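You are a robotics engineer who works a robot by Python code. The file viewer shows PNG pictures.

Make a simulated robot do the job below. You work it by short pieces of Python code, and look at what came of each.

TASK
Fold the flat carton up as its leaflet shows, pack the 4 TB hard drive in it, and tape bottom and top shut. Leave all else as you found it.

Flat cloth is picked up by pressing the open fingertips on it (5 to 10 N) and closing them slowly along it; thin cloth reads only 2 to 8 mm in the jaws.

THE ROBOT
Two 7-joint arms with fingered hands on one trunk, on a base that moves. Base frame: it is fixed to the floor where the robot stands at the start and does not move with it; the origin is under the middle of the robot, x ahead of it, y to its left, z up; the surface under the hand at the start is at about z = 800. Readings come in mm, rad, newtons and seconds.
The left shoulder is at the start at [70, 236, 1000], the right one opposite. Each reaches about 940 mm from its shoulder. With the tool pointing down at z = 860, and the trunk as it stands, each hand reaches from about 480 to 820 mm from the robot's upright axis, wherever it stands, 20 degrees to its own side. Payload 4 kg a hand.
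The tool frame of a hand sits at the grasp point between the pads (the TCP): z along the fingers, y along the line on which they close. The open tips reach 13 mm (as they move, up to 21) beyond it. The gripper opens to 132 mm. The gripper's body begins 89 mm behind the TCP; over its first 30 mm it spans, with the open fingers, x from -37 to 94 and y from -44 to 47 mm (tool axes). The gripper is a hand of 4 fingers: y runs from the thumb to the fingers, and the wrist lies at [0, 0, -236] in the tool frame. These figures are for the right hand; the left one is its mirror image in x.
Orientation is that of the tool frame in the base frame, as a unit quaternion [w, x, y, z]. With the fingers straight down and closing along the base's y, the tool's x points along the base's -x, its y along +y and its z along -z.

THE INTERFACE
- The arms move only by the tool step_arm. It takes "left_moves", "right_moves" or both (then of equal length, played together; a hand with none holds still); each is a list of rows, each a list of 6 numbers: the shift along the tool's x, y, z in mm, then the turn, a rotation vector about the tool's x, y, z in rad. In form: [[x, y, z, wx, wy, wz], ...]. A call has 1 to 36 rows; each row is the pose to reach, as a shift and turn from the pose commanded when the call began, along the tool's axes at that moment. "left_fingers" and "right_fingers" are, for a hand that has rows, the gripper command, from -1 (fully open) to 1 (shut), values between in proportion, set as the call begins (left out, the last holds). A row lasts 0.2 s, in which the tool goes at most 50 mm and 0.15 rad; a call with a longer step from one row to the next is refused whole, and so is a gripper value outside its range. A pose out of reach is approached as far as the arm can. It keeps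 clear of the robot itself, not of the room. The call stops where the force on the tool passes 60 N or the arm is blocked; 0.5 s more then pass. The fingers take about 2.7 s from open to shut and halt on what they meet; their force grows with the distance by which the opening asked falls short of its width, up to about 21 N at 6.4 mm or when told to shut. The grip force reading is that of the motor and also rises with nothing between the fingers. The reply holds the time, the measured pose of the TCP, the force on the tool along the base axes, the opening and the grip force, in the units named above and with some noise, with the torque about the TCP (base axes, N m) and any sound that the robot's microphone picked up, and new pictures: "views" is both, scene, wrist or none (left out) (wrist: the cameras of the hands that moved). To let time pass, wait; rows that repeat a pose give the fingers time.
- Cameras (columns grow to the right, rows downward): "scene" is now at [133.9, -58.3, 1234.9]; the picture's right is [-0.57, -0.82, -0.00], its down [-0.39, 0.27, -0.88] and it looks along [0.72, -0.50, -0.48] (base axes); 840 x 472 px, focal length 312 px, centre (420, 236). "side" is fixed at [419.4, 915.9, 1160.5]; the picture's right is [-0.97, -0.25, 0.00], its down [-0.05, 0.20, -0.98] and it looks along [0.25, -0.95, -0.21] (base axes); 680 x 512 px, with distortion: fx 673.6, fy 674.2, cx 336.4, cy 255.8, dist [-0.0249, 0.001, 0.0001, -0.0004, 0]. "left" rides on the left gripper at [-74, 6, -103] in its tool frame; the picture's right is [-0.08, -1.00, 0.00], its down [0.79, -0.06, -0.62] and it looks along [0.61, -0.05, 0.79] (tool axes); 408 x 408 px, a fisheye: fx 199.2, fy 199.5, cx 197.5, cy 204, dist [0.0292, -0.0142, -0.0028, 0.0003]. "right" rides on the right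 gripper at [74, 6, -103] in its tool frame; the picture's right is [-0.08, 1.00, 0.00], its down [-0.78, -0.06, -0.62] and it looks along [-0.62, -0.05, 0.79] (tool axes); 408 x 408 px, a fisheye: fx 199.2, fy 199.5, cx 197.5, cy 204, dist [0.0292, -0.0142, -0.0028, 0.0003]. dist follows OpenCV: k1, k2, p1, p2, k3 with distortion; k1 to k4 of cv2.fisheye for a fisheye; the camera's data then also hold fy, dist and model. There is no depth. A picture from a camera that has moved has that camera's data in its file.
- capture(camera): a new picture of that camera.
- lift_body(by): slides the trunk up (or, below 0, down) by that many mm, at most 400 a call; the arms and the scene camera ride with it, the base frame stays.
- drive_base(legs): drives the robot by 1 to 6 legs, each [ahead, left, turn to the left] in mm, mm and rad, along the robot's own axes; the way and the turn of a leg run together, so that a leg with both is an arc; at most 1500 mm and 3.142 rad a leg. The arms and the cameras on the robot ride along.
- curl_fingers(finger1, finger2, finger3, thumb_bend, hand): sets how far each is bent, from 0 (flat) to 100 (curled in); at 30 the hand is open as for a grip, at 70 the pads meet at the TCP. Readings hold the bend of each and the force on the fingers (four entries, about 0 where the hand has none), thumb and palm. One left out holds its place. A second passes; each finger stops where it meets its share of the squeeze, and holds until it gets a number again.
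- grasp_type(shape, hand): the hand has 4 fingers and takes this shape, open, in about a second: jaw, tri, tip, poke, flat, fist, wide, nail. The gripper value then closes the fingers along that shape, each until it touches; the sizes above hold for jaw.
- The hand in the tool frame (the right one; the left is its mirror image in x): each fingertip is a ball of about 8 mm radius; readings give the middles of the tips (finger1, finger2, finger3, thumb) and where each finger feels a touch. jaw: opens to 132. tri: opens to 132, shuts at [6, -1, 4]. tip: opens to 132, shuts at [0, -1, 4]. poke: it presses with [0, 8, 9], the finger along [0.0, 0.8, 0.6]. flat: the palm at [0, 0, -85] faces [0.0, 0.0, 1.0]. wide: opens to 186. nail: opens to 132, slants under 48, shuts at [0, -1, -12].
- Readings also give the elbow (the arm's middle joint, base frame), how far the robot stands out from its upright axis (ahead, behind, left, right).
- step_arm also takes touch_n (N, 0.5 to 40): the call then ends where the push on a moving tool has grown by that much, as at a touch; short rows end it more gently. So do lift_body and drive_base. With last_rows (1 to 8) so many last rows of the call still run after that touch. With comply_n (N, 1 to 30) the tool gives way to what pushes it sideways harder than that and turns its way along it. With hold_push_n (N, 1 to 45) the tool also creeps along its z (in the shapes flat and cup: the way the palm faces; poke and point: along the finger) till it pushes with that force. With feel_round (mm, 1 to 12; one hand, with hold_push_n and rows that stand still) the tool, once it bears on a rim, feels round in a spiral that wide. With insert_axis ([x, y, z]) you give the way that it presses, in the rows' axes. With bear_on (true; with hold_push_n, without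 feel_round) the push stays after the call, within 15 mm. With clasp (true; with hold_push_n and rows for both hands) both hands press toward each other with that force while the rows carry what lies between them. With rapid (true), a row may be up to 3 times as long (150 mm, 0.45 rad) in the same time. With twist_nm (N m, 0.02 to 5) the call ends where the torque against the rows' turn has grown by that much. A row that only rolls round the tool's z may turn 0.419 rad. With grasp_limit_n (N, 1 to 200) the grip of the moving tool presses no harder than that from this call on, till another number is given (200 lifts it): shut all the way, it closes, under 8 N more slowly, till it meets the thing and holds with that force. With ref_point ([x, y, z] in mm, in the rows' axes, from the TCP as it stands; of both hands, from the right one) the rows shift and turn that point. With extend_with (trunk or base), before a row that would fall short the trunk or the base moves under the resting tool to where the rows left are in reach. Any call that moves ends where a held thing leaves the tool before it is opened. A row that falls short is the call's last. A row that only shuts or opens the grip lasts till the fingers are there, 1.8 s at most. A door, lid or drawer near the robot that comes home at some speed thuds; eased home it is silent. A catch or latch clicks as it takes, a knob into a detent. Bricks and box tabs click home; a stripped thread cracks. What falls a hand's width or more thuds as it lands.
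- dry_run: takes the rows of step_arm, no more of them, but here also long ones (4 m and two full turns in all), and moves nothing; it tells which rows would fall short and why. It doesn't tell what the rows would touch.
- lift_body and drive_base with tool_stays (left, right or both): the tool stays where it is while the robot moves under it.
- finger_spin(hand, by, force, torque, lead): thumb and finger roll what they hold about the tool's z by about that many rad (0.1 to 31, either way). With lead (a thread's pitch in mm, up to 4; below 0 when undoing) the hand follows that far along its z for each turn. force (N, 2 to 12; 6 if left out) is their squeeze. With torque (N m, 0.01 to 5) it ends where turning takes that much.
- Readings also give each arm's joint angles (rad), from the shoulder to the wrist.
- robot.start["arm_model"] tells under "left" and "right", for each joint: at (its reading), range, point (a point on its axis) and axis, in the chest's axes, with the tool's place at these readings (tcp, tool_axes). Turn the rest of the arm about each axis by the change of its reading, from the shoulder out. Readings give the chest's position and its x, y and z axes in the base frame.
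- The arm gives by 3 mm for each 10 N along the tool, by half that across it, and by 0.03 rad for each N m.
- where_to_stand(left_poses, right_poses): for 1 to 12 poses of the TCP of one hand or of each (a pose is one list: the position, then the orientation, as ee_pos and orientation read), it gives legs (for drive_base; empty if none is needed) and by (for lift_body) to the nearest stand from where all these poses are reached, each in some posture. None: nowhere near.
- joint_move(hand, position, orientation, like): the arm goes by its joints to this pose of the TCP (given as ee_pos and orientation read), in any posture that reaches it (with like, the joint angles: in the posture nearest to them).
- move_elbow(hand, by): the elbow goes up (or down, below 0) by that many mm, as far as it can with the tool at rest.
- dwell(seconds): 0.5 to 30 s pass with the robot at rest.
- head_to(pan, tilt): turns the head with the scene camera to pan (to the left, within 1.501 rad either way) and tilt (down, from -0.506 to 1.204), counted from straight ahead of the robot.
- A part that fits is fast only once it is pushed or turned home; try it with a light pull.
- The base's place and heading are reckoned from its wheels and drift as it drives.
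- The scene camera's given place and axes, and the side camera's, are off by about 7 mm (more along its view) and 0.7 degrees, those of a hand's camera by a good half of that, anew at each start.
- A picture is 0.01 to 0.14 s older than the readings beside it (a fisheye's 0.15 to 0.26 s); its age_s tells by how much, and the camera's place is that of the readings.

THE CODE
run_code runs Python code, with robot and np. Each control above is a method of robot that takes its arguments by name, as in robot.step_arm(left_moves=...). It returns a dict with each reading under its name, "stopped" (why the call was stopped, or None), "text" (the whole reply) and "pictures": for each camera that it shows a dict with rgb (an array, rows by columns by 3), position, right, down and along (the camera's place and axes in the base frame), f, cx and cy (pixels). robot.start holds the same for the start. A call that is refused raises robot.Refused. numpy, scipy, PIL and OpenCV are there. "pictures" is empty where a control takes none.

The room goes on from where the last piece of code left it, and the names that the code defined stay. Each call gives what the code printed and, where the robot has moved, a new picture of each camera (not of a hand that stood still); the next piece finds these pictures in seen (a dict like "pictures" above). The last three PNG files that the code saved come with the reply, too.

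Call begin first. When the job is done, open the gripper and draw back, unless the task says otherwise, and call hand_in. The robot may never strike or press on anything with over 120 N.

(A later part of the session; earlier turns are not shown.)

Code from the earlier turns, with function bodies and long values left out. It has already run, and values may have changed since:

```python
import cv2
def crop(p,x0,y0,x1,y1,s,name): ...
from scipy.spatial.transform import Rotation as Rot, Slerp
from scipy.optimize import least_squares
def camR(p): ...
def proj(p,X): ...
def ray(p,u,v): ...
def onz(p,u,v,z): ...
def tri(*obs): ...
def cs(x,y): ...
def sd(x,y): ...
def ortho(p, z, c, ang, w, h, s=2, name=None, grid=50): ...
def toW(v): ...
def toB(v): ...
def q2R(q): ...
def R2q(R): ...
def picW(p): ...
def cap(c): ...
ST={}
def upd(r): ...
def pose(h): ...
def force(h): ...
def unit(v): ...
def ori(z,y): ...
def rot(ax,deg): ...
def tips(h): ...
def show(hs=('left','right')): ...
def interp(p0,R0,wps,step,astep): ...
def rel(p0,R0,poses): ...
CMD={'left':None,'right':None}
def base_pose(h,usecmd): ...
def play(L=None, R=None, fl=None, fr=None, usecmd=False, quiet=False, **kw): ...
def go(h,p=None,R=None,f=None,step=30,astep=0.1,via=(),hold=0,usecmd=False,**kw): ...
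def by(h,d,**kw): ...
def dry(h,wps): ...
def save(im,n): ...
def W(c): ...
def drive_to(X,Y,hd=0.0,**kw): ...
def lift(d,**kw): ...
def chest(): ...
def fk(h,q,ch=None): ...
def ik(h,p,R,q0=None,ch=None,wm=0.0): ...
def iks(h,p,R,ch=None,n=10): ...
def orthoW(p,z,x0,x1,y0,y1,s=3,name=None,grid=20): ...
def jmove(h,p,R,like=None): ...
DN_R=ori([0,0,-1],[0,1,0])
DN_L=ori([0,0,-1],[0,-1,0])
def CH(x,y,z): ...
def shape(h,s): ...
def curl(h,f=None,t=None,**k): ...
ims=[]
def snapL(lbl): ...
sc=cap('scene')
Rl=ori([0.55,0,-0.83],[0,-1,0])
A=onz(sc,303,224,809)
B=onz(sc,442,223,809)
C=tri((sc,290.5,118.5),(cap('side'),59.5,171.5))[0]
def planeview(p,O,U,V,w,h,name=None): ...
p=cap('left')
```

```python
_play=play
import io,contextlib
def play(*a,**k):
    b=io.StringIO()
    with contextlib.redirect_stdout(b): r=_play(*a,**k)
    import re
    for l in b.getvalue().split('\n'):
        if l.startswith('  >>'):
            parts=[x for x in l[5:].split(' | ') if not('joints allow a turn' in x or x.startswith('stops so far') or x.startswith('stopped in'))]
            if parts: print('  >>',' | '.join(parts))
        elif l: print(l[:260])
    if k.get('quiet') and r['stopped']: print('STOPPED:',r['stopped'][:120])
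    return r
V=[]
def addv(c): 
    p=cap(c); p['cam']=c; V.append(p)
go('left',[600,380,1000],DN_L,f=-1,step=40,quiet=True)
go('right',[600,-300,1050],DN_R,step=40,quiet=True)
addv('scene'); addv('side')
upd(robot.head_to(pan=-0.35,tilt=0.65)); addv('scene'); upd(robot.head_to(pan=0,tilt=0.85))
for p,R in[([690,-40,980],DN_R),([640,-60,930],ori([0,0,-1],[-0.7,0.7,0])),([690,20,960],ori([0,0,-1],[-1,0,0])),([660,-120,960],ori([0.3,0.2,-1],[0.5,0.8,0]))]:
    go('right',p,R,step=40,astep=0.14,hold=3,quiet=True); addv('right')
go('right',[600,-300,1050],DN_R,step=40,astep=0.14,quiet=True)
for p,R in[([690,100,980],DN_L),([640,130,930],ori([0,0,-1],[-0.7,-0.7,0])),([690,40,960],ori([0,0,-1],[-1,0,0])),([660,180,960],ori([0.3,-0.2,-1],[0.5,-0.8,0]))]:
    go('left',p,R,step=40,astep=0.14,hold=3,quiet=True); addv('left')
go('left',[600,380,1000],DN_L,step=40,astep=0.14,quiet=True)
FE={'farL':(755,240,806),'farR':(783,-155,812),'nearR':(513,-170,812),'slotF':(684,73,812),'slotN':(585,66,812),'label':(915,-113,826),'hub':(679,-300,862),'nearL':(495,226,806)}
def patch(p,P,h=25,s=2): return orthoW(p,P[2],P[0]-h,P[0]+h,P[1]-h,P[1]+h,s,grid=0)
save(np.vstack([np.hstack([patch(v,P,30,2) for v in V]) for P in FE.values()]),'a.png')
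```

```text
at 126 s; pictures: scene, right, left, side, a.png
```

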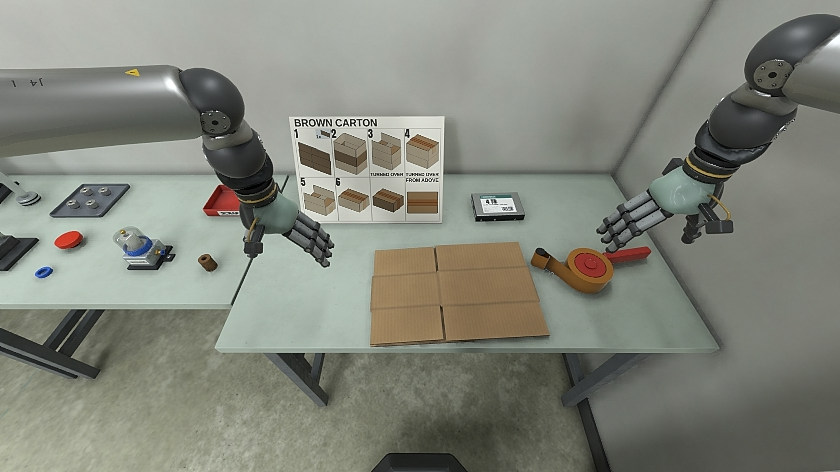

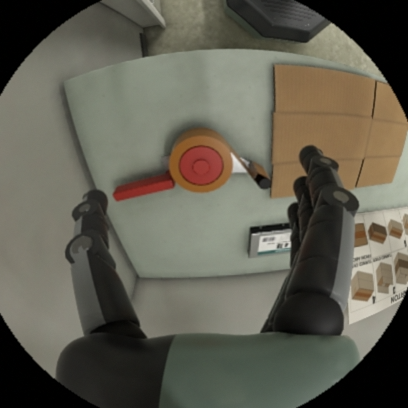

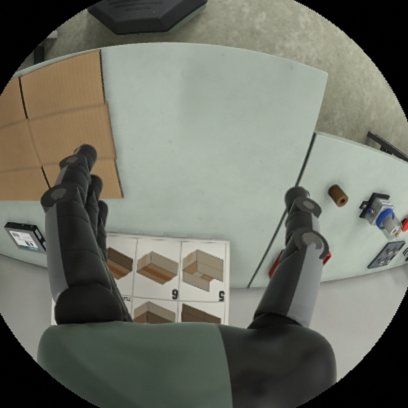

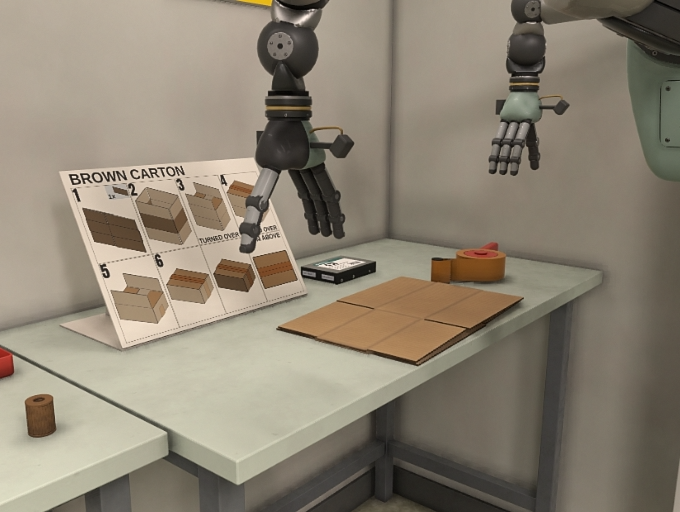

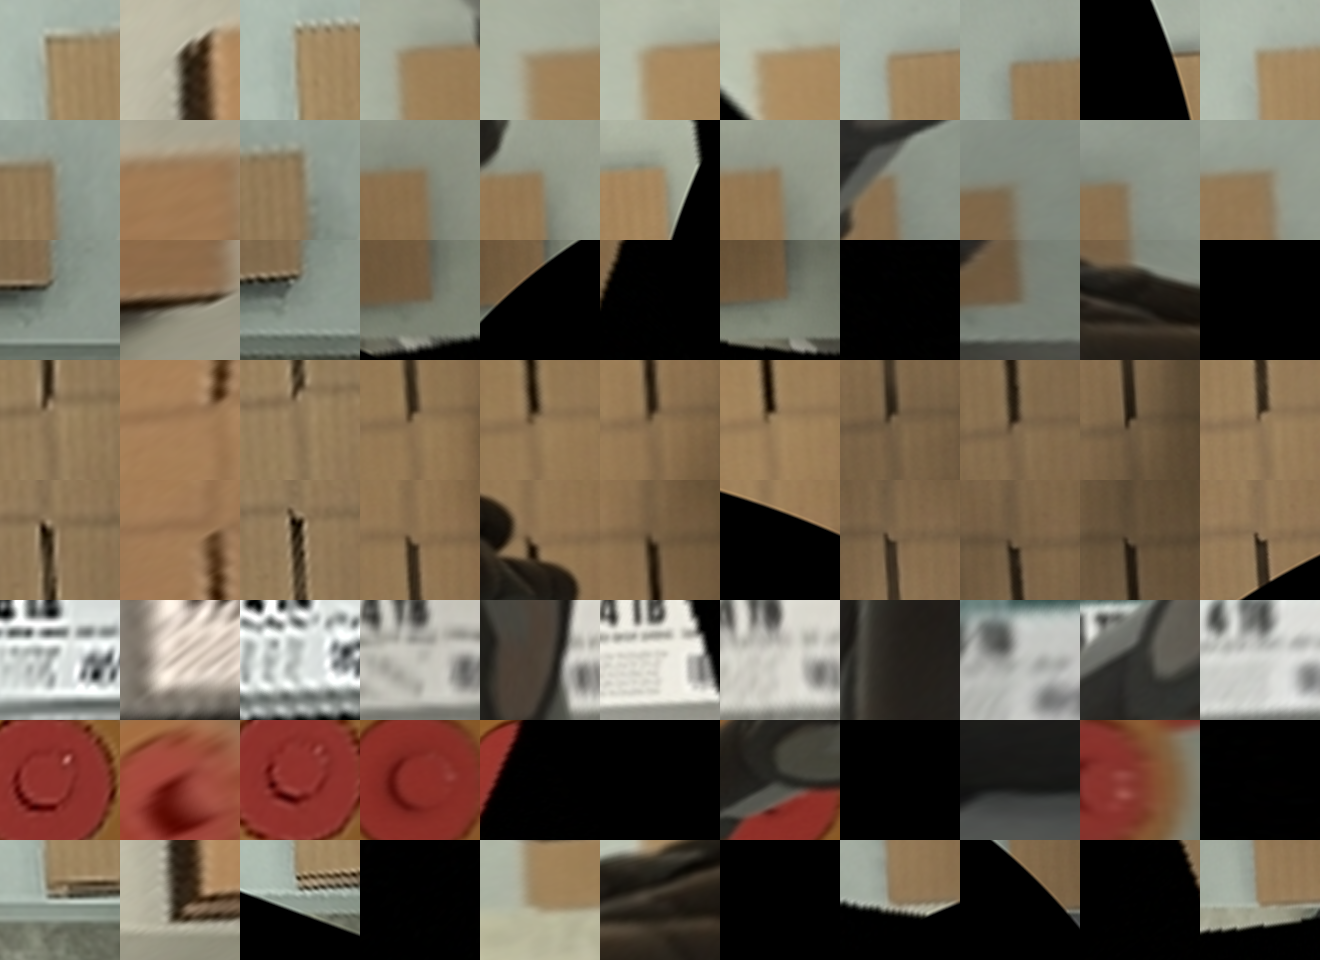

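```python
picks={'farL':{0:(47,37),1:(208,33),2:(297,27),3:(400,49),4:(527,56),5:(642,47),6:(760,52),7:(890,56),8:(1012,63),10:(1258,51)},
'farR':{0:(53,161),2:(304,152),3:(428,170),4:(543,172),5:(665,168),6:(780,169),7:(896,176),8:(1014,186),9:(1129,183),10:(1274,171)},
'nearR':{0:(52,284),1:(226,295),2:(301,274),3:(432,299),6:(786,298),8:(1021,302)},
'slotF':{0:(48,406),1:(217,402),2:(297,396),3:(413,418),4:(534,418),5:(652,416),6:(771,415),7:(893,419),8:(1014,426),9:(1131,425),10:(1263,415)},
'slotN':{0:(46,523),1:(214,533),2:(295,513),3:(412,538),4:(532,540),5:(653,539),7:(891,535),8:(1013,543),9:(1131,541),10:(1261,535)},
'hub':{0:(46,776),2:(298,768),3:(425,783)},
'nearL':{0:(47,884),1:(203,900),2:(297,874),4:(528,909),10:(1257,905)}}
names=list(FE); OBS=[]
for n,d in picks.items():
    i=names.index(n); P=FE[n]
    for v,(a,b) in d.items():
        X=[P[0]+30-(b-120*i)/2,P[1]+30-(a-120*v)/2,P[2]]; OBS.append((n,v,proj(V[v],X)[0]))
CAL={c:np.zeros(6) for c in('scene','side','left','right')}
def corr(p,c6):
    R=camR(p); q=dict(p); q['position']=np.array(p['position'])+R@c6[:3]; R=R@Rot.from_rotvec(c6[3:]/1000).as_matrix()
    q['right'],q['down'],q['along']=R.T; return q
cn=list(CAL); pn=list(picks); KN=[]
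def solvecal():
    def f(x):
        C={c:x[6*i:6*i+6] for i,c in enumerate(cn)}; P={n:x[24+3*i:27+3*i] for i,n in enumerate(pn)}
        r=[(proj(corr(V[v],C[V[v]['cam']]),P[n])[0]-uv)/0.6 for n,v,uv in OBS]
        r+=[(proj(corr(p,C[c]),X)[0]-uv)/0.8 for c,p,X,uv in KN]
        for c in cn: r.append(C[c]/(np.array([5,5,8,9,9,9.]) if c in('scene','side') else np.array([2.5,2.5,4,5,5,5.]))/(2 if c=='side' else 1))
        r.append([(P['farL'][2]-806.5)/1.5,(P['nearL'][2]-806.5)/1.5])
        return np.concatenate(r)
    s=least_squares(f,np.r_[np.zeros(24),np.ravel([FE[n] for n in pn])],loss='soft_l1')
    for i,c in enumerate(cn): CAL[c]=s.x[6*i:6*i+6]; print(c,CAL[c])
    for i,n in enumerate(pn): print(n,s.x[24+3*i:27+3*i])
    print('rms',np.sqrt(np.mean(s.fun**2)))
solvecal()
def rawcap(c): return picW(robot.capture(camera=c)['pictures'][c])
def cap(c): return corr(rawcap(c),CAL[c])
def W(c): return corr(picW(seen[c]),CAL[c])
def tipview(p,pts,h=14,s=8):
    out=[]
    for X in pts:
        uv=proj(p,X)[0]; M=np.array([[s,0,h*s-uv[0]*s],[0,s,h*s-uv[1]*s]],float)
        im=cv2.warpAffine(p['rgb'],M,(2*h*s,2*h*s),flags=cv2.INTER_CUBIC)
        cv2.circle(im,(h*s,h*s),int(8*p['f']/np.linalg.norm(X-p['position'])*s),(255,0,0),1); out.append(im)
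    return np.hstack(out)
T=np.r_[tips('left')[[0,2,3]],tips('right')[[0,2,3]]]
RS={c:rawcap(c) for c in CAL}
save(np.vstack([tipview(corr(RS[c],CAL[c]),T) for c in('scene','side')]),'a.png')
```

```text
scene [  5.87   0.14 -15.81  -3.59  -5.52  -5.58]
side [-3.41 -0.92 -1.79 -5.15 -4.27 -5.65]
left [ 2.86  1.14 -2.27 -7.75  1.53 -0.07]
right [ 0.06  0.02  0.96 -0.77 -0.42  1.02]
farL [759.17 246.82 807.14]
farR [ 787.52 -155.87  812.91]
nearR [ 515.02 -173.12  812.59]
slotF [685.69  76.31 812.85]
slotN [586.52  69.59 812.63]
hub [ 677.68 -301.1   862.43]
nearL [492.23 230.32 807.48]
rms 0.9698719417714388
at 126 s; pictures: a.png
```

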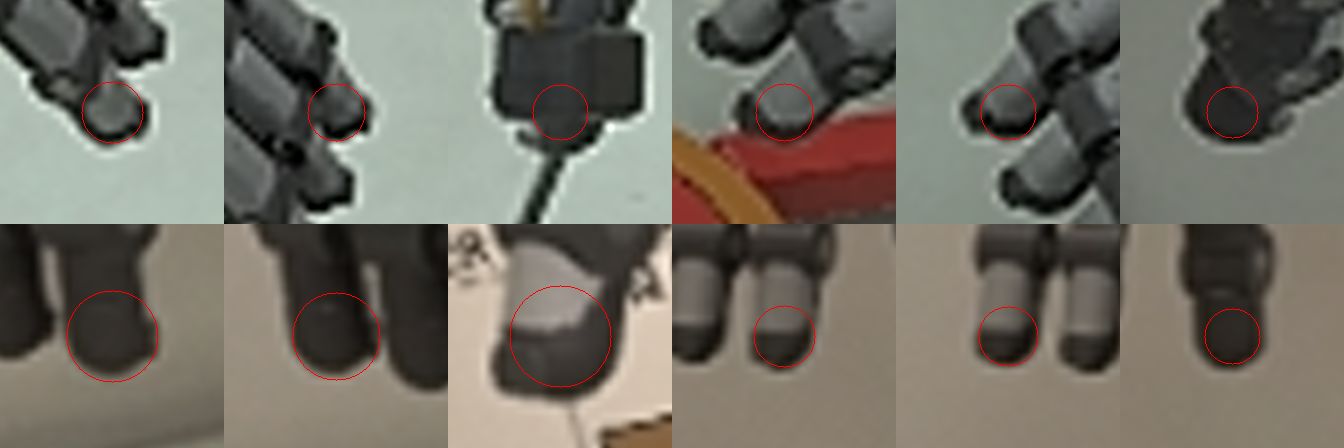

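```python
TZ=800.5
def tipgo(h,pt,R,off,**k): return go(h,np.array(pt,float)-R@np.array(off,float),R,**k)
FO=[0,74,5.3]
Rl=rot([0,0,1],3.6)@DN_L
tipgo('left',[629,230,835],Rl,FO,step=30,hold=1,quiet=True)
by('left',[0,0,-25],step=2,touch_n=2.5)
print(tips('left'))
r=upd(robot.dwell(seconds=0.5)); show('left')
```

```text
L p [625.4 301.5 820.3] z [ 0. -0. -1.] y [ 0.06 -1.    0.  ] F [0.3 0.1 1. ] gap 131.0 ff [0.5, 0.4, 0.4, 0.1, 0.0, 0.0] elb [ 482.  502. 1279.] q [ 1.62  0.5  -2.13  1.61 -1.03  0.02  1.16]
STOPPED: stopped in row 12 (left hand): the force on the tool changed by as much as was asked; the commanded pose now lies on the row's line, as far along as the tool got
[[607.3  226.03 814.2 ]
 [629.99 226.94 815.27]
 [652.98 229.36 815.53]
 [620.64 376.75 817.73]]
L p [625.3 301.4 820.3] z [ 0. -0. -1.] y [ 0.06 -1.    0.  ] F [-0.  -0.1  0.3] gap 130.6 ff [0.0, 0.6, 0.3, 0.1, 0.1, 0.0] elb [ 477.  501. 1280.] q [ 1.62  0.5  -2.13  1.61 -1.03  0.02  1.16]
at 131 s; pictures: scene, left, side
```

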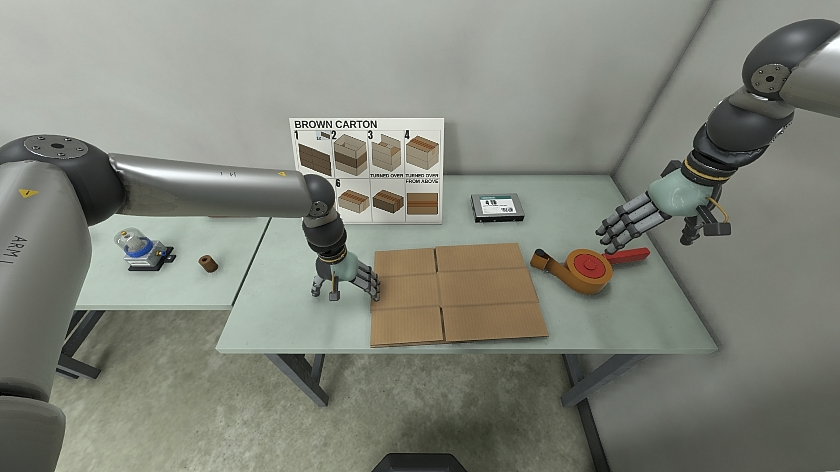

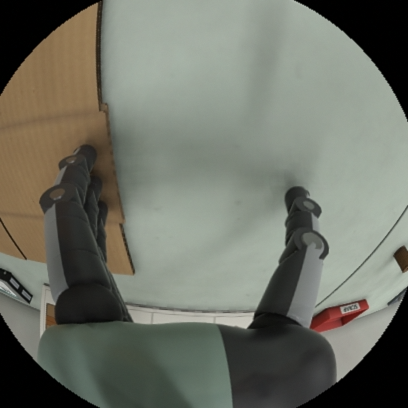

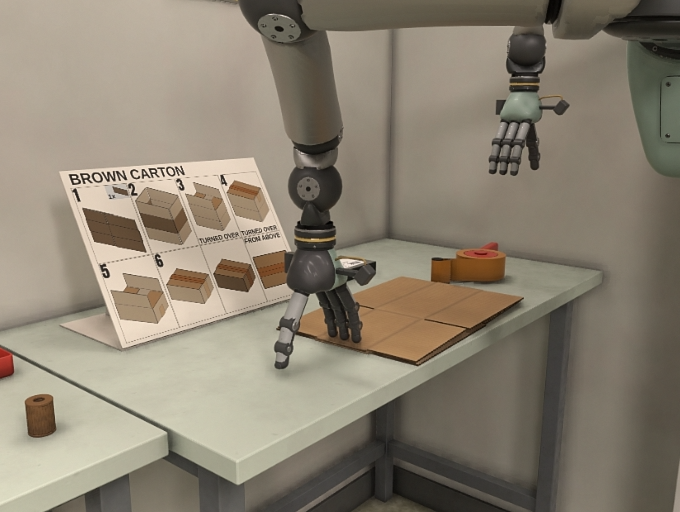

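```python
def dwell(t=0.5):
    return upd(robot.dwell(seconds=t))
by('left',[0,0,-1.5],step=1,hold=3)
print(ST['left_fingertips'])
by('left',[0,0,-1.0],step=1,hold=3,usecmd=True)
p0,R0=CMD['left']
go('left',p0+[2,35,0],rot([0,0,1],-2)@R0,step=5,hold=2,usecmd=True)
orthoW(cap('scene'),810,470,810,-220,360,2,'a.png');
```

```text
L p [625.3 301.2 819.9] z [ 0.01 -0.   -1.  ] y [ 0.06 -1.    0.01] F [ 0.1 -0.3  2. ] gap 131.1 ff [1.1, 0.4, 0.5, 0.0, 0.1, 0.0] elb [ 481.  504. 1281.] q [ 1.62  0.5  -2.13  1.61 -1.03  0.02  1.16]
[[-23.7, 74.2, 5.4], [0.0, 74.7, 5.3], [23.1, 73.7, 5.1], [-0.1, -75.4, 2.3]]
L p [624.9 301.7 818.6] z [ 0.   -0.01 -1.  ] y [ 0.06 -1.    0.01] F [1.1 0.5 3.2] gap 130.6 ff [0.9, 1.6, 0.9, 0.0, 0.0, 0.0] elb [ 478.  504. 1280.] q [ 1.62  0.51 -2.13  1.61 -1.02  0.02  1.16]
L p [627.1 339.  818.9] z [ 0. -0. -1.] y [ 0.03 -1.    0.  ] F [ 0.3 -0.6  0.4] gap 130.9 ff [0.1, 0.0, 0.1, 0.1, 0.1, 0.1] elb [ 468.  524. 1279.] q [ 1.63  0.57 -2.15  1.61 -1.01  0.03  1.06]
at 135 s; pictures: scene, left, side, a.png
```

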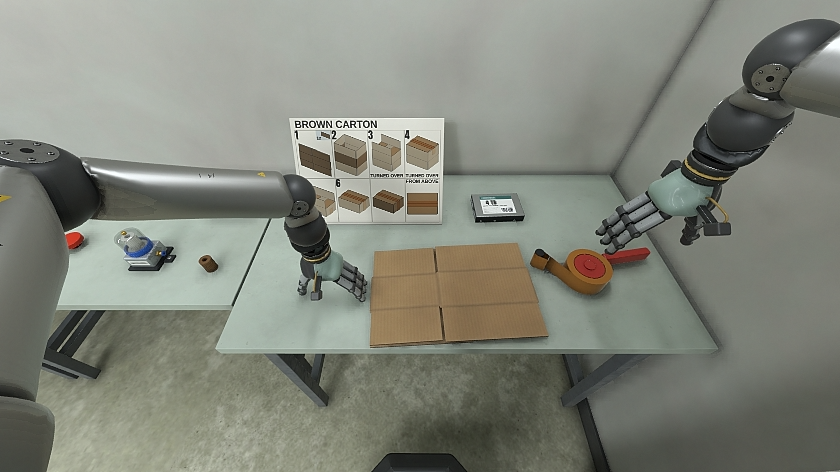

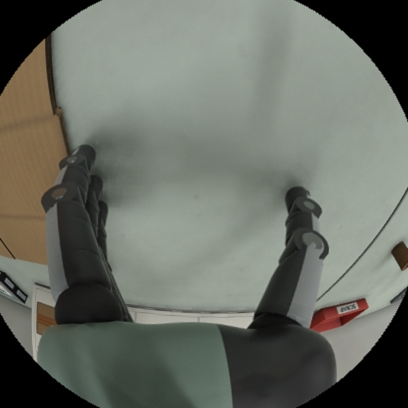

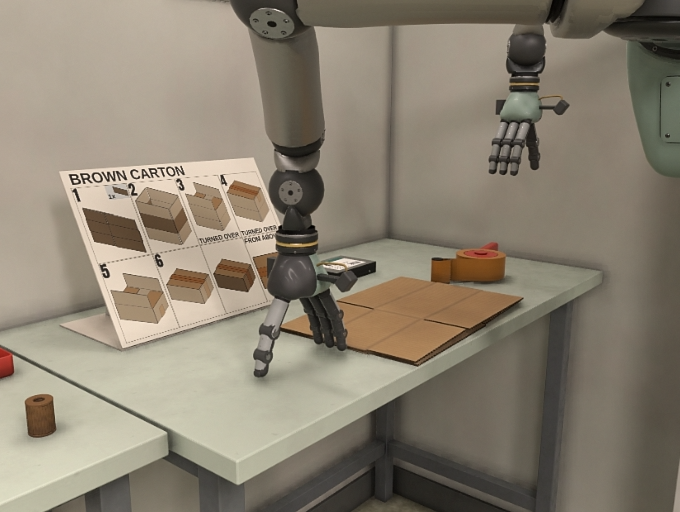

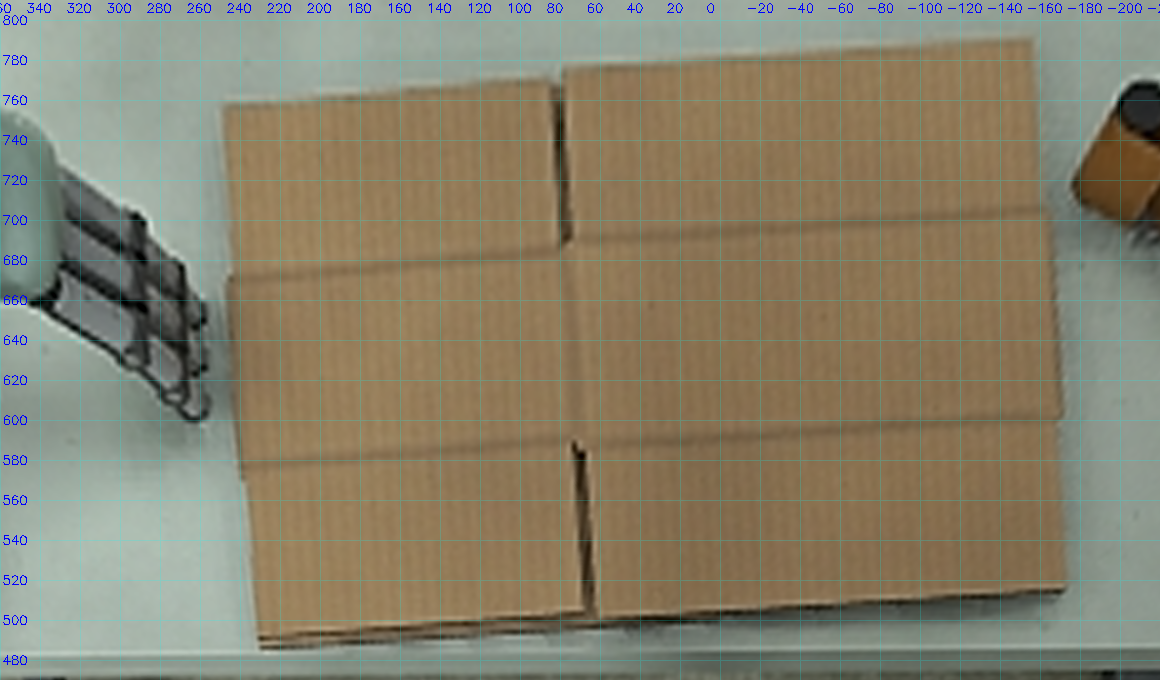

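```python
Rc=rot([0,0,1],3.6)
Rl=Rc@ori([0,0.04,-1],[0,-1,0])
tipgo('left',[624,310,812],Rl,FO,via=[(pose('left')[0]+[0,0,10],None)],step=20,hold=1,quiet=True)
by('left',[0,0,-8],step=1,touch_n=2); print(tips('left'))
Rr=Rc@ori([0,0.57,-0.82],[0,-1,0])
tp=np.array([648,-183,860.])
go('right',[620,-150,1000],ori([0,0,-1],[-1,0,0]),step=30,astep=0.13,quiet=True)
tipgo('right',tp+[0,0,40],Rr,FO,step=30,astep=0.13,quiet=True)
tipgo('right',tp+[0,0,-25],Rr,FO,step=15,hold=2)
print(tips('right'))
```

```text
L p [619.1 383.  815.2] z [-0.    0.04 -1.  ] y [ 0.06 -1.   -0.04] F [0.1 0.  0.4] gap 130.6 ff [0.4, 0.7, 0.0, 0.0, 0.0, 0.0] elb [ 454.  546. 1283.] q [ 1.67  0.64 -2.21  1.64 -1.02  0.02  1.05]
STOPPED: stopped in row 6 (left hand): the force on the tool changed by as much as was asked; the commanded pose now lies on the row's line, as far along as the tool got
[[600.06 307.35 807.39]
 [623.72 308.71 806.3 ]
 [646.52 311.03 807.46]
 [614.48 458.27 815.83]]
R p [ 644.6 -126.4  882. ] z [-0.03  0.56 -0.82] y [ 0.05 -0.82 -0.57] F [-0.4  0.  -0.3] gap 131.7 ff [0.0, 0.0, 0.0, 0.0, 0.1, 0.1] elb [ 396. -368. 1283.] q [ 1.69  0.91 -2.18  1.51 -0.69  0.6  -2.46]
[[ 671.05 -183.23  835.79]
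 [ 648.06 -184.07  835.93]
 [ 624.71 -185.67  835.56]
 [ 641.24  -62.5   920.94]]
at 146 s; pictures: scene, right, left, side
```

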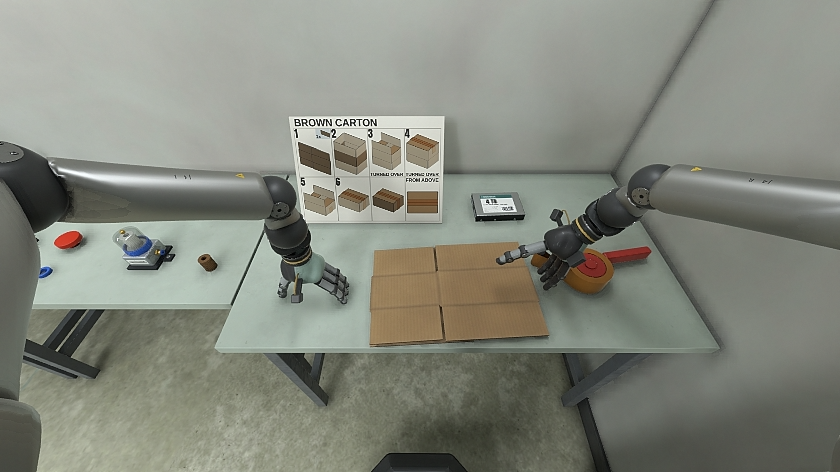

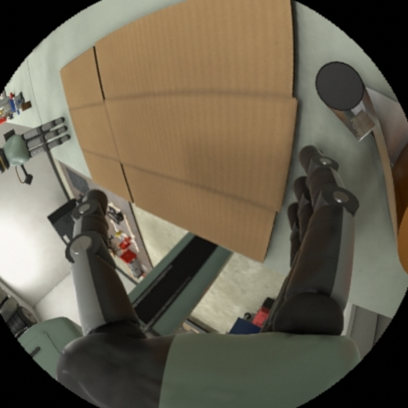

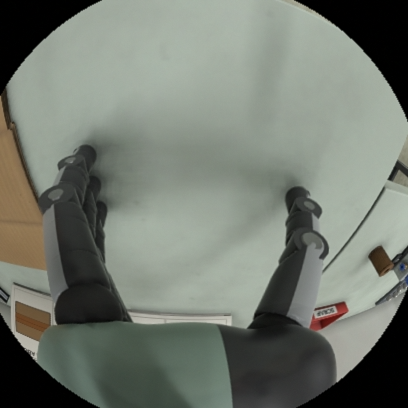

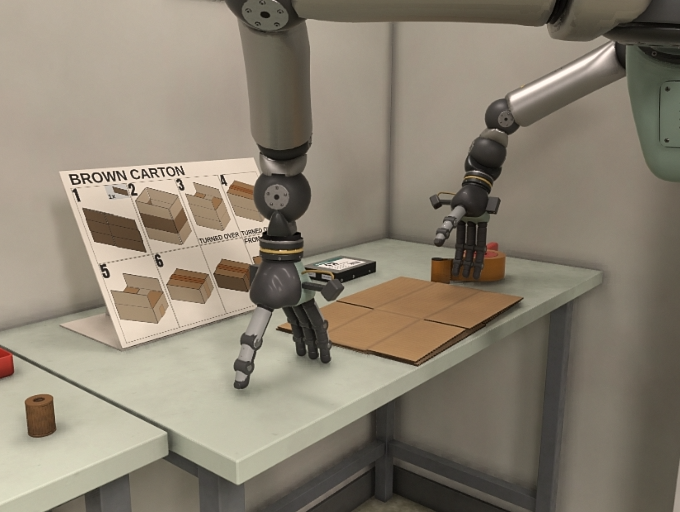

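```python
by('right',[0,0,-32],step=2,touch_n=2); print(tips('right'))
by('right',[0,0,1.5],step=2,quiet=True)
by('right',[0,30,0],step=4,touch_n=5,hold=2); print(tips('right'))
```

```text
R p [ 644.2 -127.6  855.9] z [-0.03  0.57 -0.82] y [ 0.05 -0.82 -0.57] F [-0.  -0.1  0.7] gap 131.7 ff [0.4, 0.0, 0.1, 0.1, 0.1, 0.0] elb [ 401. -365. 1272.] q [ 1.63  0.89 -2.18  1.47 -0.65  0.59 -2.48]
STOPPED: stopped in row 15 (right hand): the force on the tool changed by as much as was asked; the commanded pose now lies on the row's line, as far along as the tool got
[[ 670.69 -184.3   809.57]
 [ 647.7  -185.14  809.72]
 [ 624.35 -186.74  809.36]
 [ 640.9   -63.72  894.96]]
R p [644.7 -96.7 857.3] z [-0.03  0.56 -0.82] y [ 0.05 -0.82 -0.57] F [-0.  -0.7  0.9] gap 131.8 ff [0.1, 0.1, 0.2, 0.0, 0.0, 0.1] elb [ 409. -358. 1268.] q [ 1.62  0.86 -2.15  1.51 -0.65  0.54 -2.42]
[[ 671.2  -153.49  811.09]
 [ 648.21 -154.32  811.23]
 [ 624.86 -155.92  810.86]
 [ 641.39  -32.75  896.24]]
at 153 s; pictures: scene, right, side
```

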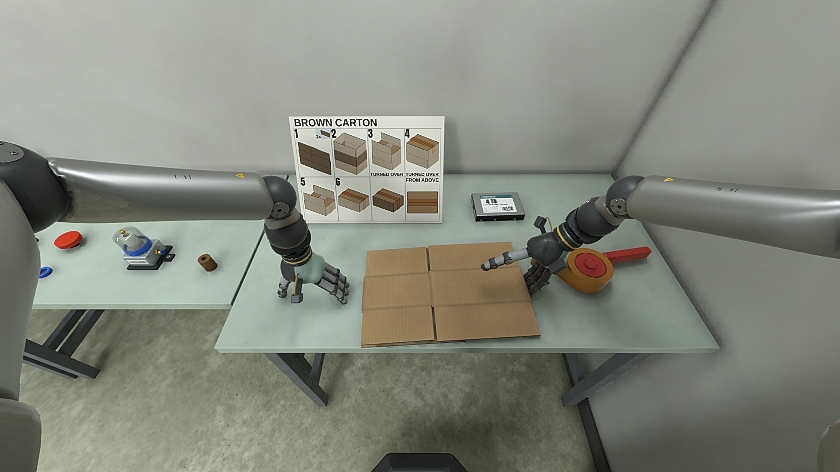

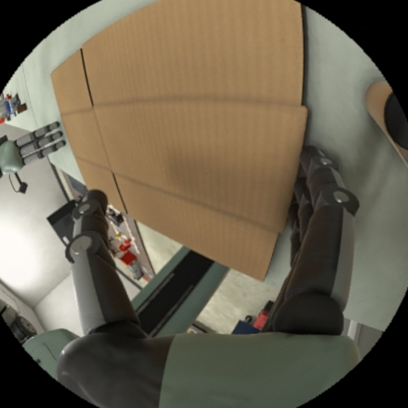

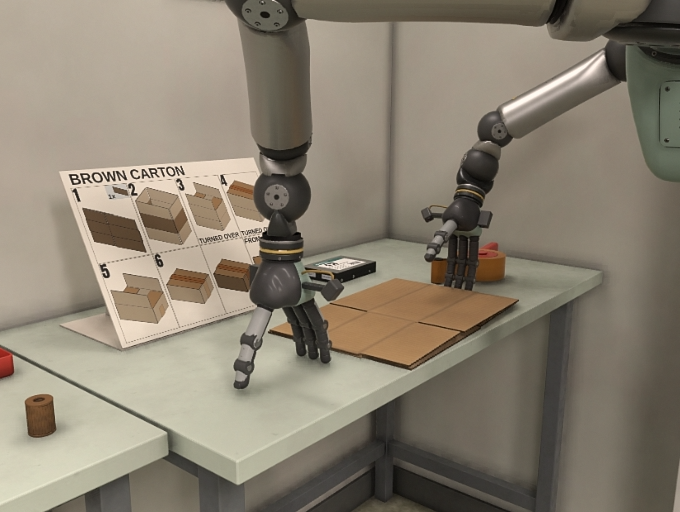

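```python
by('right',[-1,50,-1],step=3,touch_n=4); print(tips('right'))
dwell(0.5); show(); print(tips('left')); print(ST['left_fingertips'],ST['right_fingertips'])
crop(cap('side'),220,230,540,390,4,'a.png')
```

```text
R p [642.  -53.4 855.8] z [-0.04  0.56 -0.83] y [ 0.05 -0.83 -0.56] F [ 0.5 -3.3  0.6] gap 131.8 ff [1.2, 1.2, 1.3, 0.0, 0.0, 0.0] elb [ 420. -346. 1261.] q [ 1.59  0.81 -2.11  1.55 -0.64  0.47 -2.35]
STOPPED: stopped in row 17 (right hand): the force on the tool changed by as much as was asked; the commanded pose now lies on the row's line, as far along as the tool got
[[ 668.29 -110.54  809.93]
 [ 645.35 -112.22  809.8 ]
 [ 622.16 -113.05  809.65]
 [ 637.59   11.1   896.1 ]]
L p [619.  385.1 816.7] z [-0.    0.04 -1.  ] y [ 0.06 -1.   -0.04] F [-0.9  4.1  0.8] gap 130.7 ff [1.4, 1.5, 1.5, 0.0, 0.1, 0.1] elb [ 454.  548. 1286.] q [ 1.67  0.64 -2.21  1.65 -1.02  0.02  1.05]
R p [642.1 -53.9 855.6] z [-0.04  0.56 -0.83] y [ 0.05 -0.83 -0.56] F [ 0.2 -3.2  0.7] gap 131.6 ff [1.2, 1.1, 1.4, 0.0, 0.0, 0.1] elb [ 420. -345. 1264.] q [ 1.59  0.81 -2.11  1.55 -0.64  0.47 -2.35]
[[599.85 310.26 809.11]
 [623.04 312.85 807.71]
 [646.27 314.52 809.18]
 [614.22 460.41 817.51]]
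[[-23.7, 73.8, 4.5], [-0.4, 72.7, 6.0], [22.9, 72.4, 4.6], [-0.1, -75.4, 2.3]] [[23.1, 74.2, 5.1], [-0.4, 73.8, 4.4], [-22.7, 73.6, 6.2], [0.0, -76.1, 4.1]]
at 157 s; pictures: scene, right, side, a.png
```

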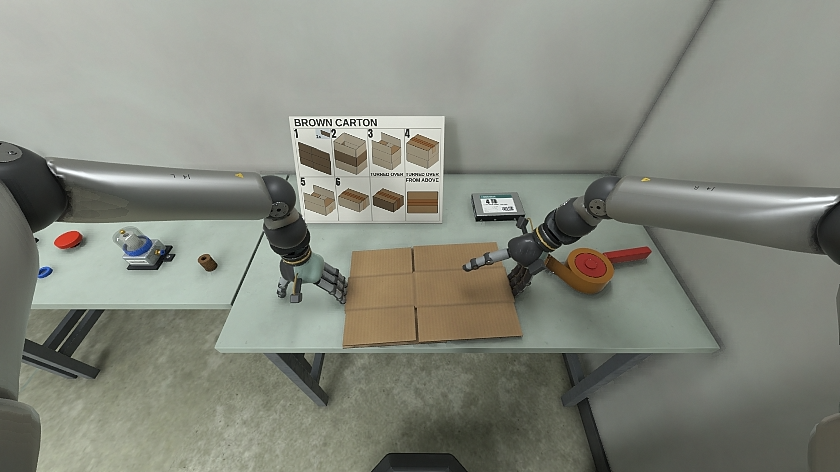

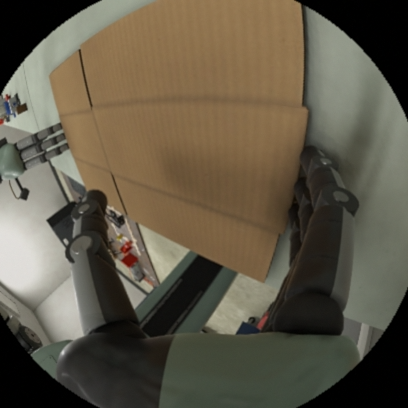

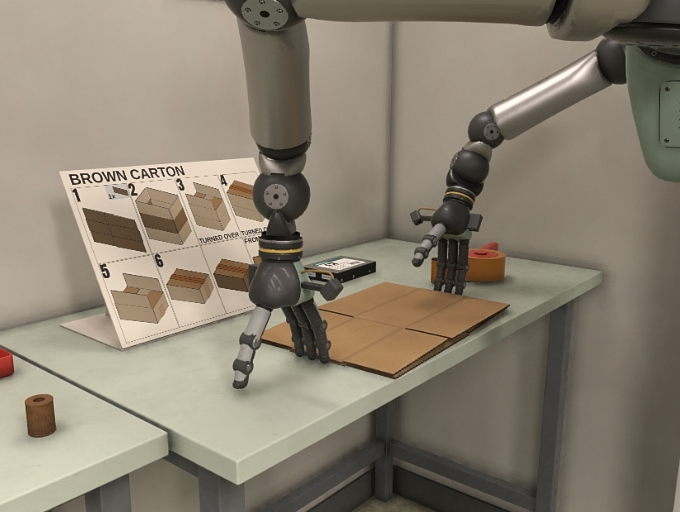

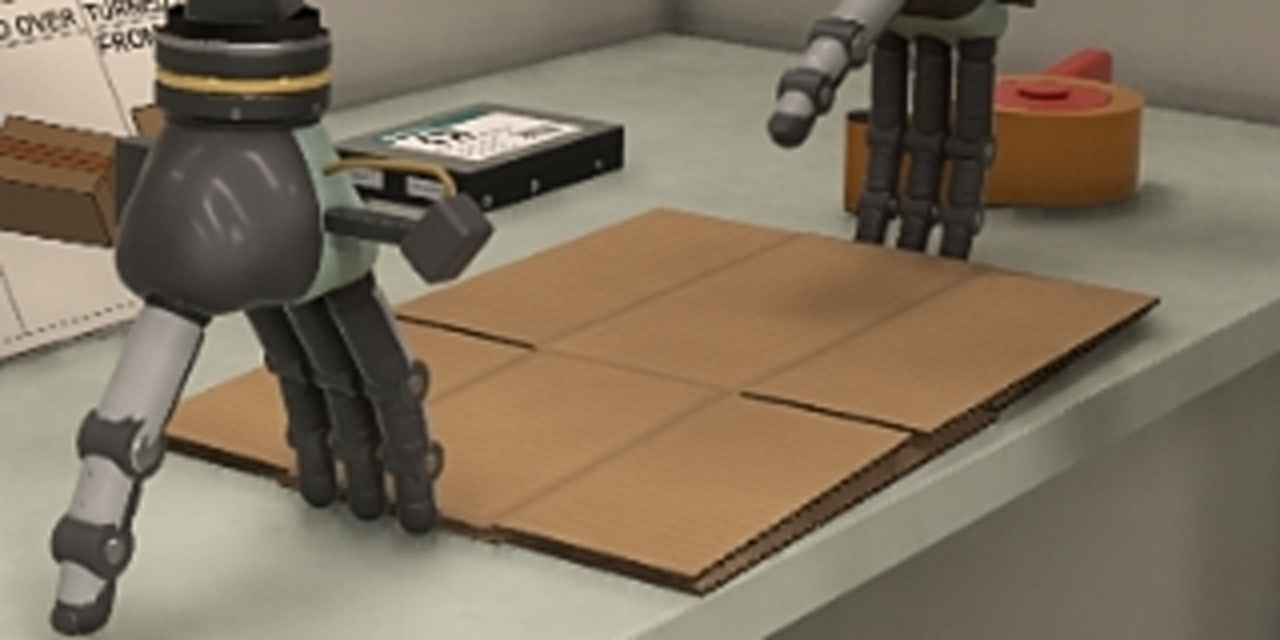

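```python
ey=Rc@np.array([0,1.,0]); ex=Rc@np.array([1.,0,0]); ez=np.array([0,0,1.])
by('right',ey*3,step=1.5,hold=2,quiet=True)
P0,R0_=CMD['right']; th0=3
def arcp(th,r=168): 
    return P0+ey*r*(np.cos(np.radians(th0))-np.cos(np.radians(th)))+ez*r*(np.sin(np.radians(th))-np.sin(np.radians(th0)))
show('right')
play(R=[(arcp(t),R0_) for t in np.linspace(4,15,12)]+[(arcp(15),R0_)]*3,usecmd=True); show('left')
crop(cap('side'),220,200,540,390,4,'a.png')
```

```text
R p [643.5 -51.8 856.1] z [-0.03  0.56 -0.83] y [ 0.04 -0.83 -0.56] F [ 1.2 -5.9  0.8] gap 131.8 ff [1.7, 1.8, 2.0, 0.0, 0.0, 0.1] elb [ 421. -344. 1267.] q [ 1.59  0.81 -2.11  1.55 -0.64  0.46 -2.34]
R p [642.3 -49.3 890.5] z [-0.04  0.56 -0.83] y [ 0.05 -0.83 -0.56] F [ 0.7 -8.1 -0.3] gap 131.7 ff [1.8, 2.8, 2.6, 0.0, 0.0, 0.0] elb [ 418. -351. 1282.] q [ 1.66  0.83 -2.08  1.61 -0.69  0.48 -2.32]
L p [620.3 386.  816. ] z [-0.    0.04 -1.  ] y [ 0.06 -1.   -0.04] F [0.8 7.2 1. ] gap 130.3 ff [1.5, 3.0, 3.2, 0.0, 0.0, 0.0] elb [ 455.  549. 1284.] q [ 1.67  0.64 -2.21  1.65 -1.02  0.02  1.05]
at 162 s; pictures: scene, right, side, a.png
```

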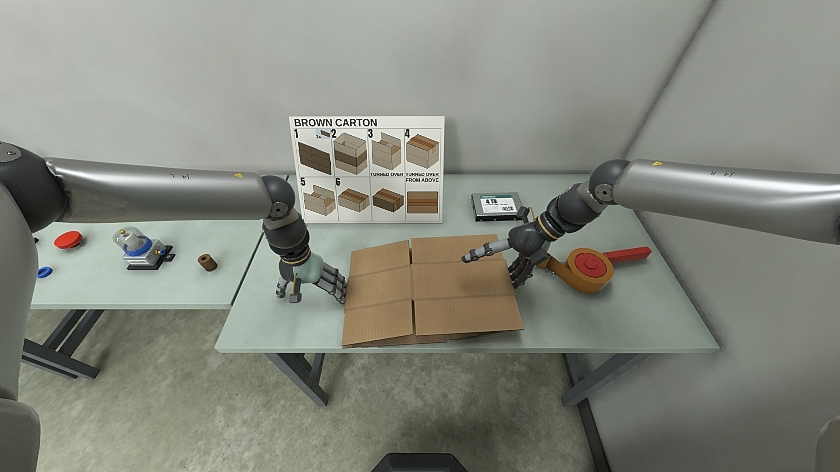

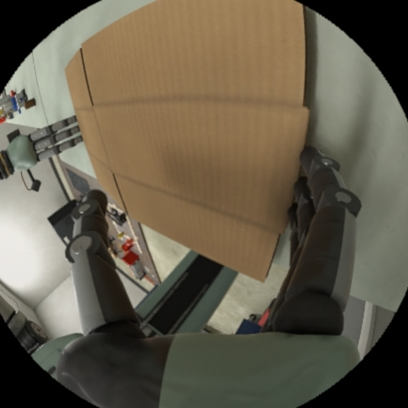

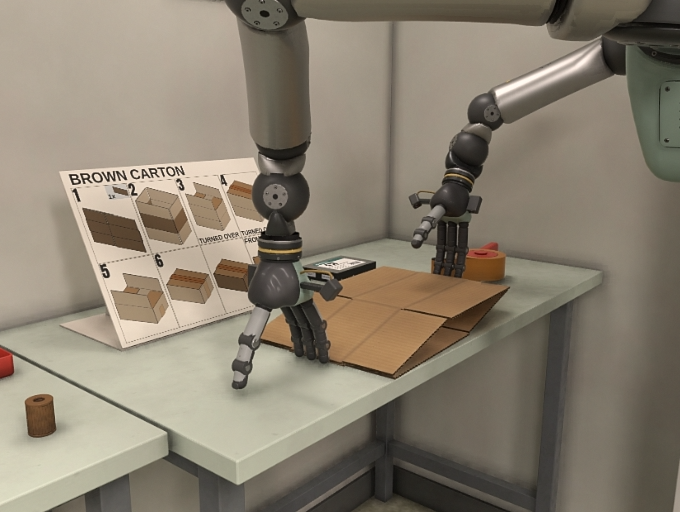

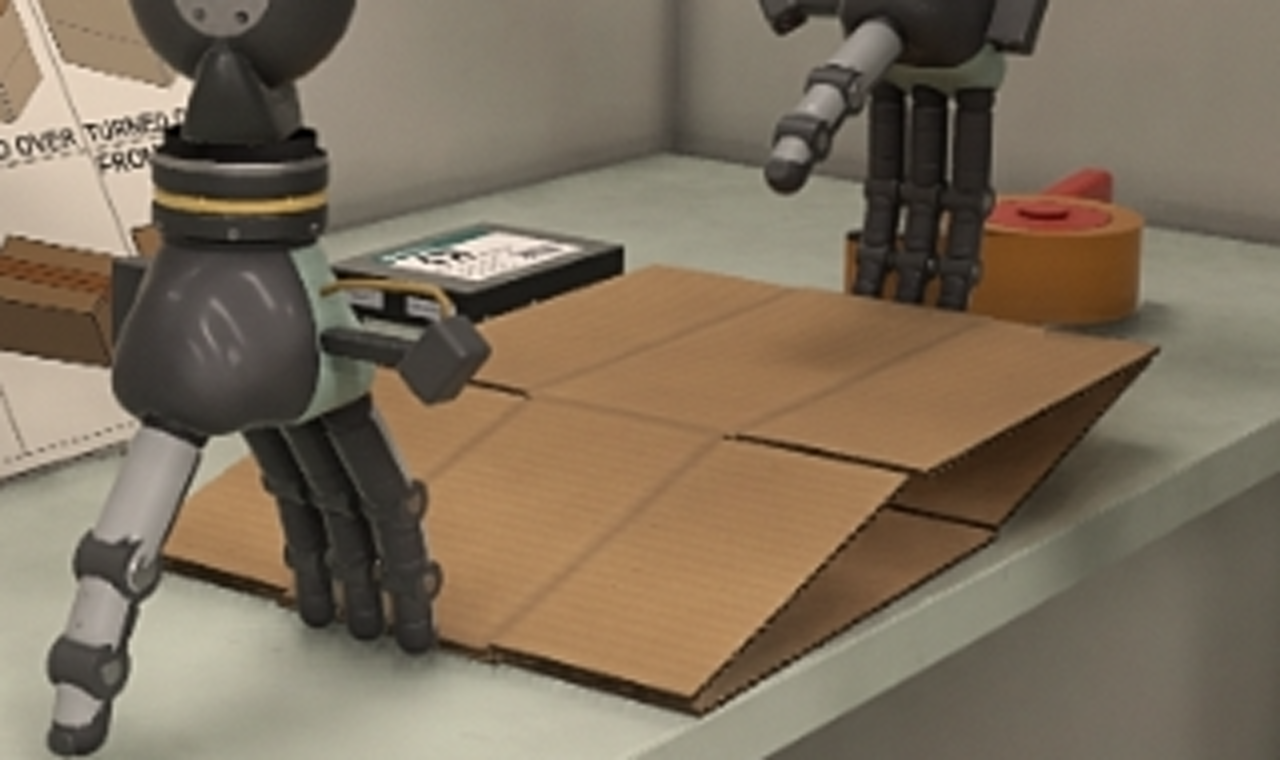

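```python
play(R=[(arcp(t,166),R0_) for t in np.linspace(16,30,10)]+[(arcp(30,166),R0_)]*2,usecmd=True); show('left')
play(R=[(arcp(t,165),R0_) for t in np.linspace(32,50,10)]+[(arcp(50,165),R0_)]*3,usecmd=True); show('left')
crop(cap('side'),220,150,540,390,4,'a.png')
```

```text
R p [641.  -31.3 931.5] z [-0.04  0.55 -0.83] y [ 0.05 -0.83 -0.56] F [-0.1 -8.4  1.1] gap 132.2 ff [2.4, 2.9, 3.3, 0.0, 0.1, 0.1] elb [ 414. -351. 1300.] q [ 1.72  0.83 -2.05  1.67 -0.75  0.47 -2.25]
L p [620.3 386.3 816.1] z [-0.    0.04 -1.  ] y [ 0.06 -1.   -0.04] F [-0.7  8.4  0.7] gap 130.8 ff [2.2, 2.1, 4.0, 0.1, 0.0, 0.0] elb [ 455.  549. 1284.] q [ 1.67  0.64 -2.21  1.64 -1.02  0.02  1.05]
R p [639.1   3.4 976.7] z [-0.04  0.55 -0.84] y [ 0.05 -0.83 -0.55] F [-0.5 -8.9  7.2] gap 131.4 ff [3.7, 2.6, 4.8, 0.1, 0.0, 0.1] elb [ 422. -341. 1318.] q [ 1.78  0.8  -1.98  1.73 -0.81  0.46 -2.14]
L p [618.9 387.9 815.5] z [-0.    0.05 -1.  ] y [ 0.06 -1.   -0.05] F [-0.2  9.5  1.3] gap 130.7 ff [2.1, 2.5, 5.5, 0.0, 0.0, 0.0] elb [ 455.  549. 1284.] q [ 1.67  0.64 -2.21  1.64 -1.02  0.02  1.05]
at 167 s; pictures: scene, right, side, a.png
```

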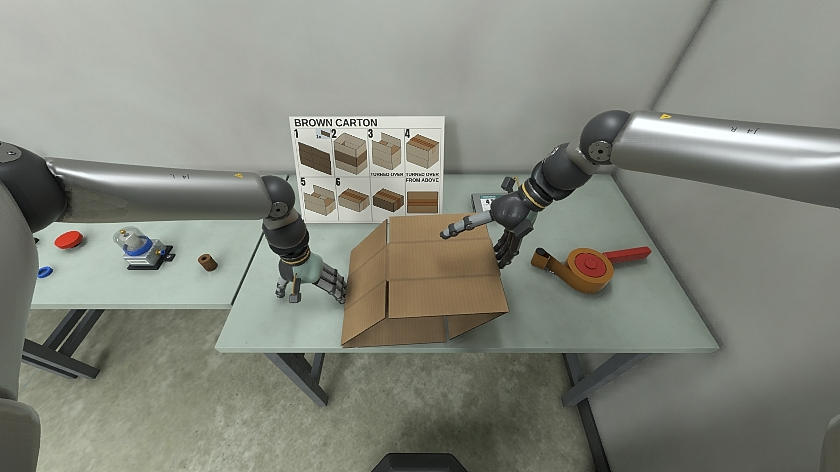

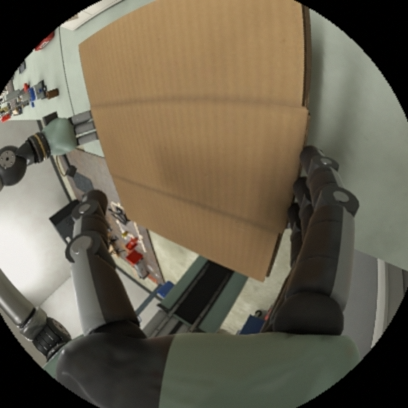

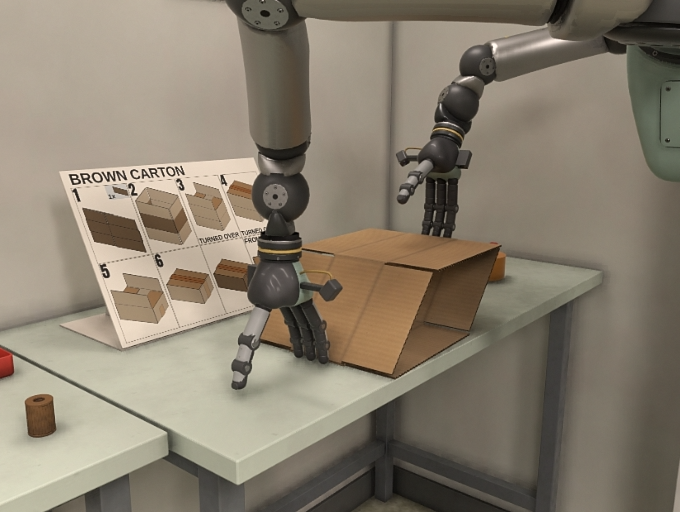

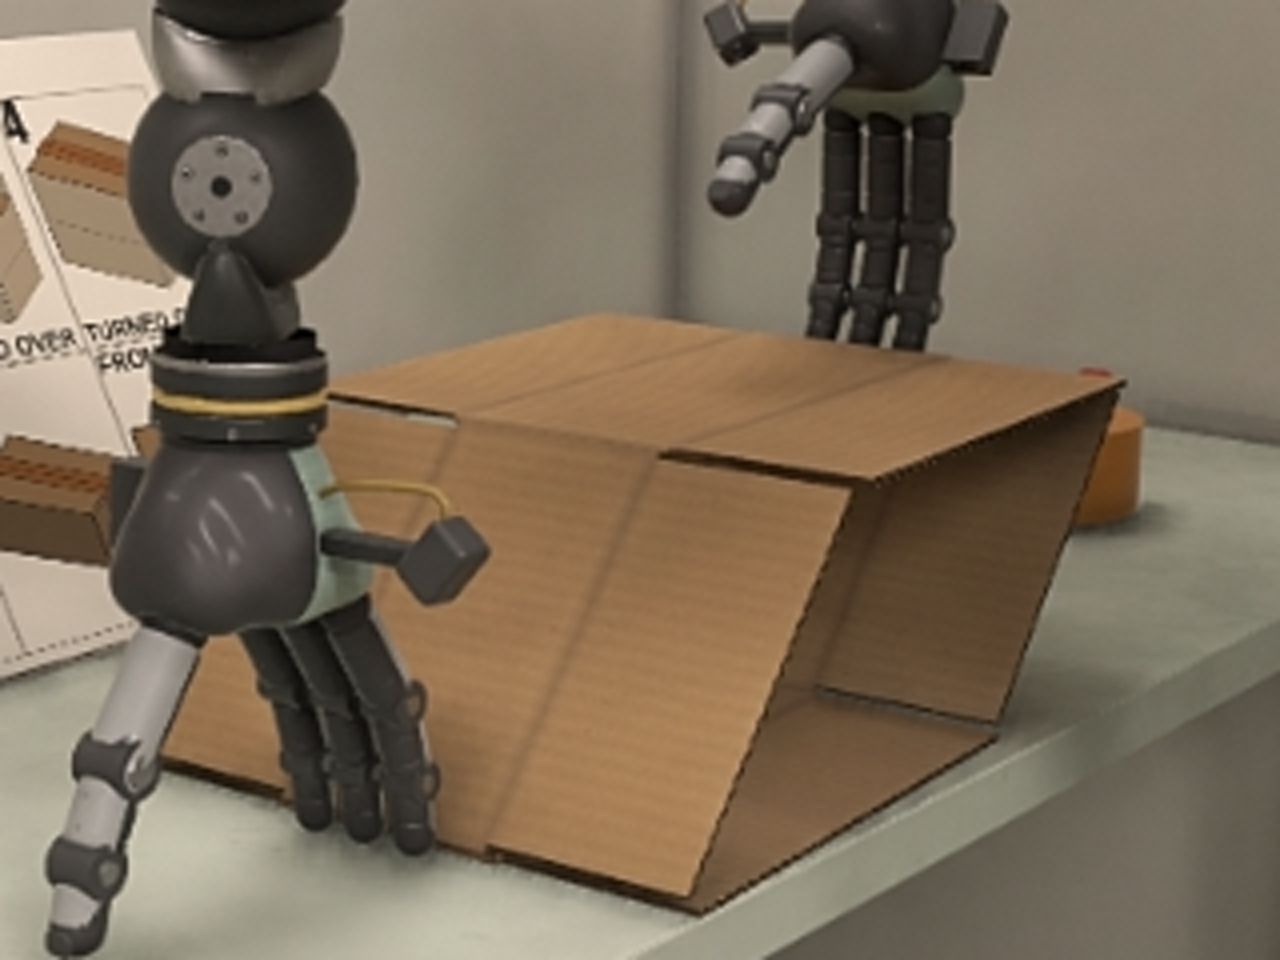

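```python
play(R=[(arcp(t,r),R0_) for t,r in zip(np.linspace(52,70,10),np.linspace(165,166.5,10))]+[(arcp(70,166.5),R0_)]*3,usecmd=True); show('left')
crop(cap('side'),220,130,540,390,4,'a.png')
```

```text
R p [ 635.4   57.9 1006.1] z [-0.04  0.57 -0.82] y [ 0.05 -0.82 -0.57] F [-0.  -1.9  0.4] gap 131.2 ff [0.4, 0.4, 0.2, 0.0, 0.1, 0.1] elb [ 437. -316. 1327.] q [ 1.81  0.72 -1.94  1.76 -0.79  0.45 -2.01]
L p [619.1 382.4 815.3] z [-0.    0.04 -1.  ] y [ 0.06 -1.   -0.04] F [-0.6  1.   0.5] gap 131.0 ff [0.2, 0.1, 0.4, 0.0, 0.0, 0.0] elb [ 456.  545. 1286.] q [ 1.67  0.64 -2.21  1.65 -1.02  0.02  1.05]
at 170 s; pictures: scene, right, left, side, a.png
```

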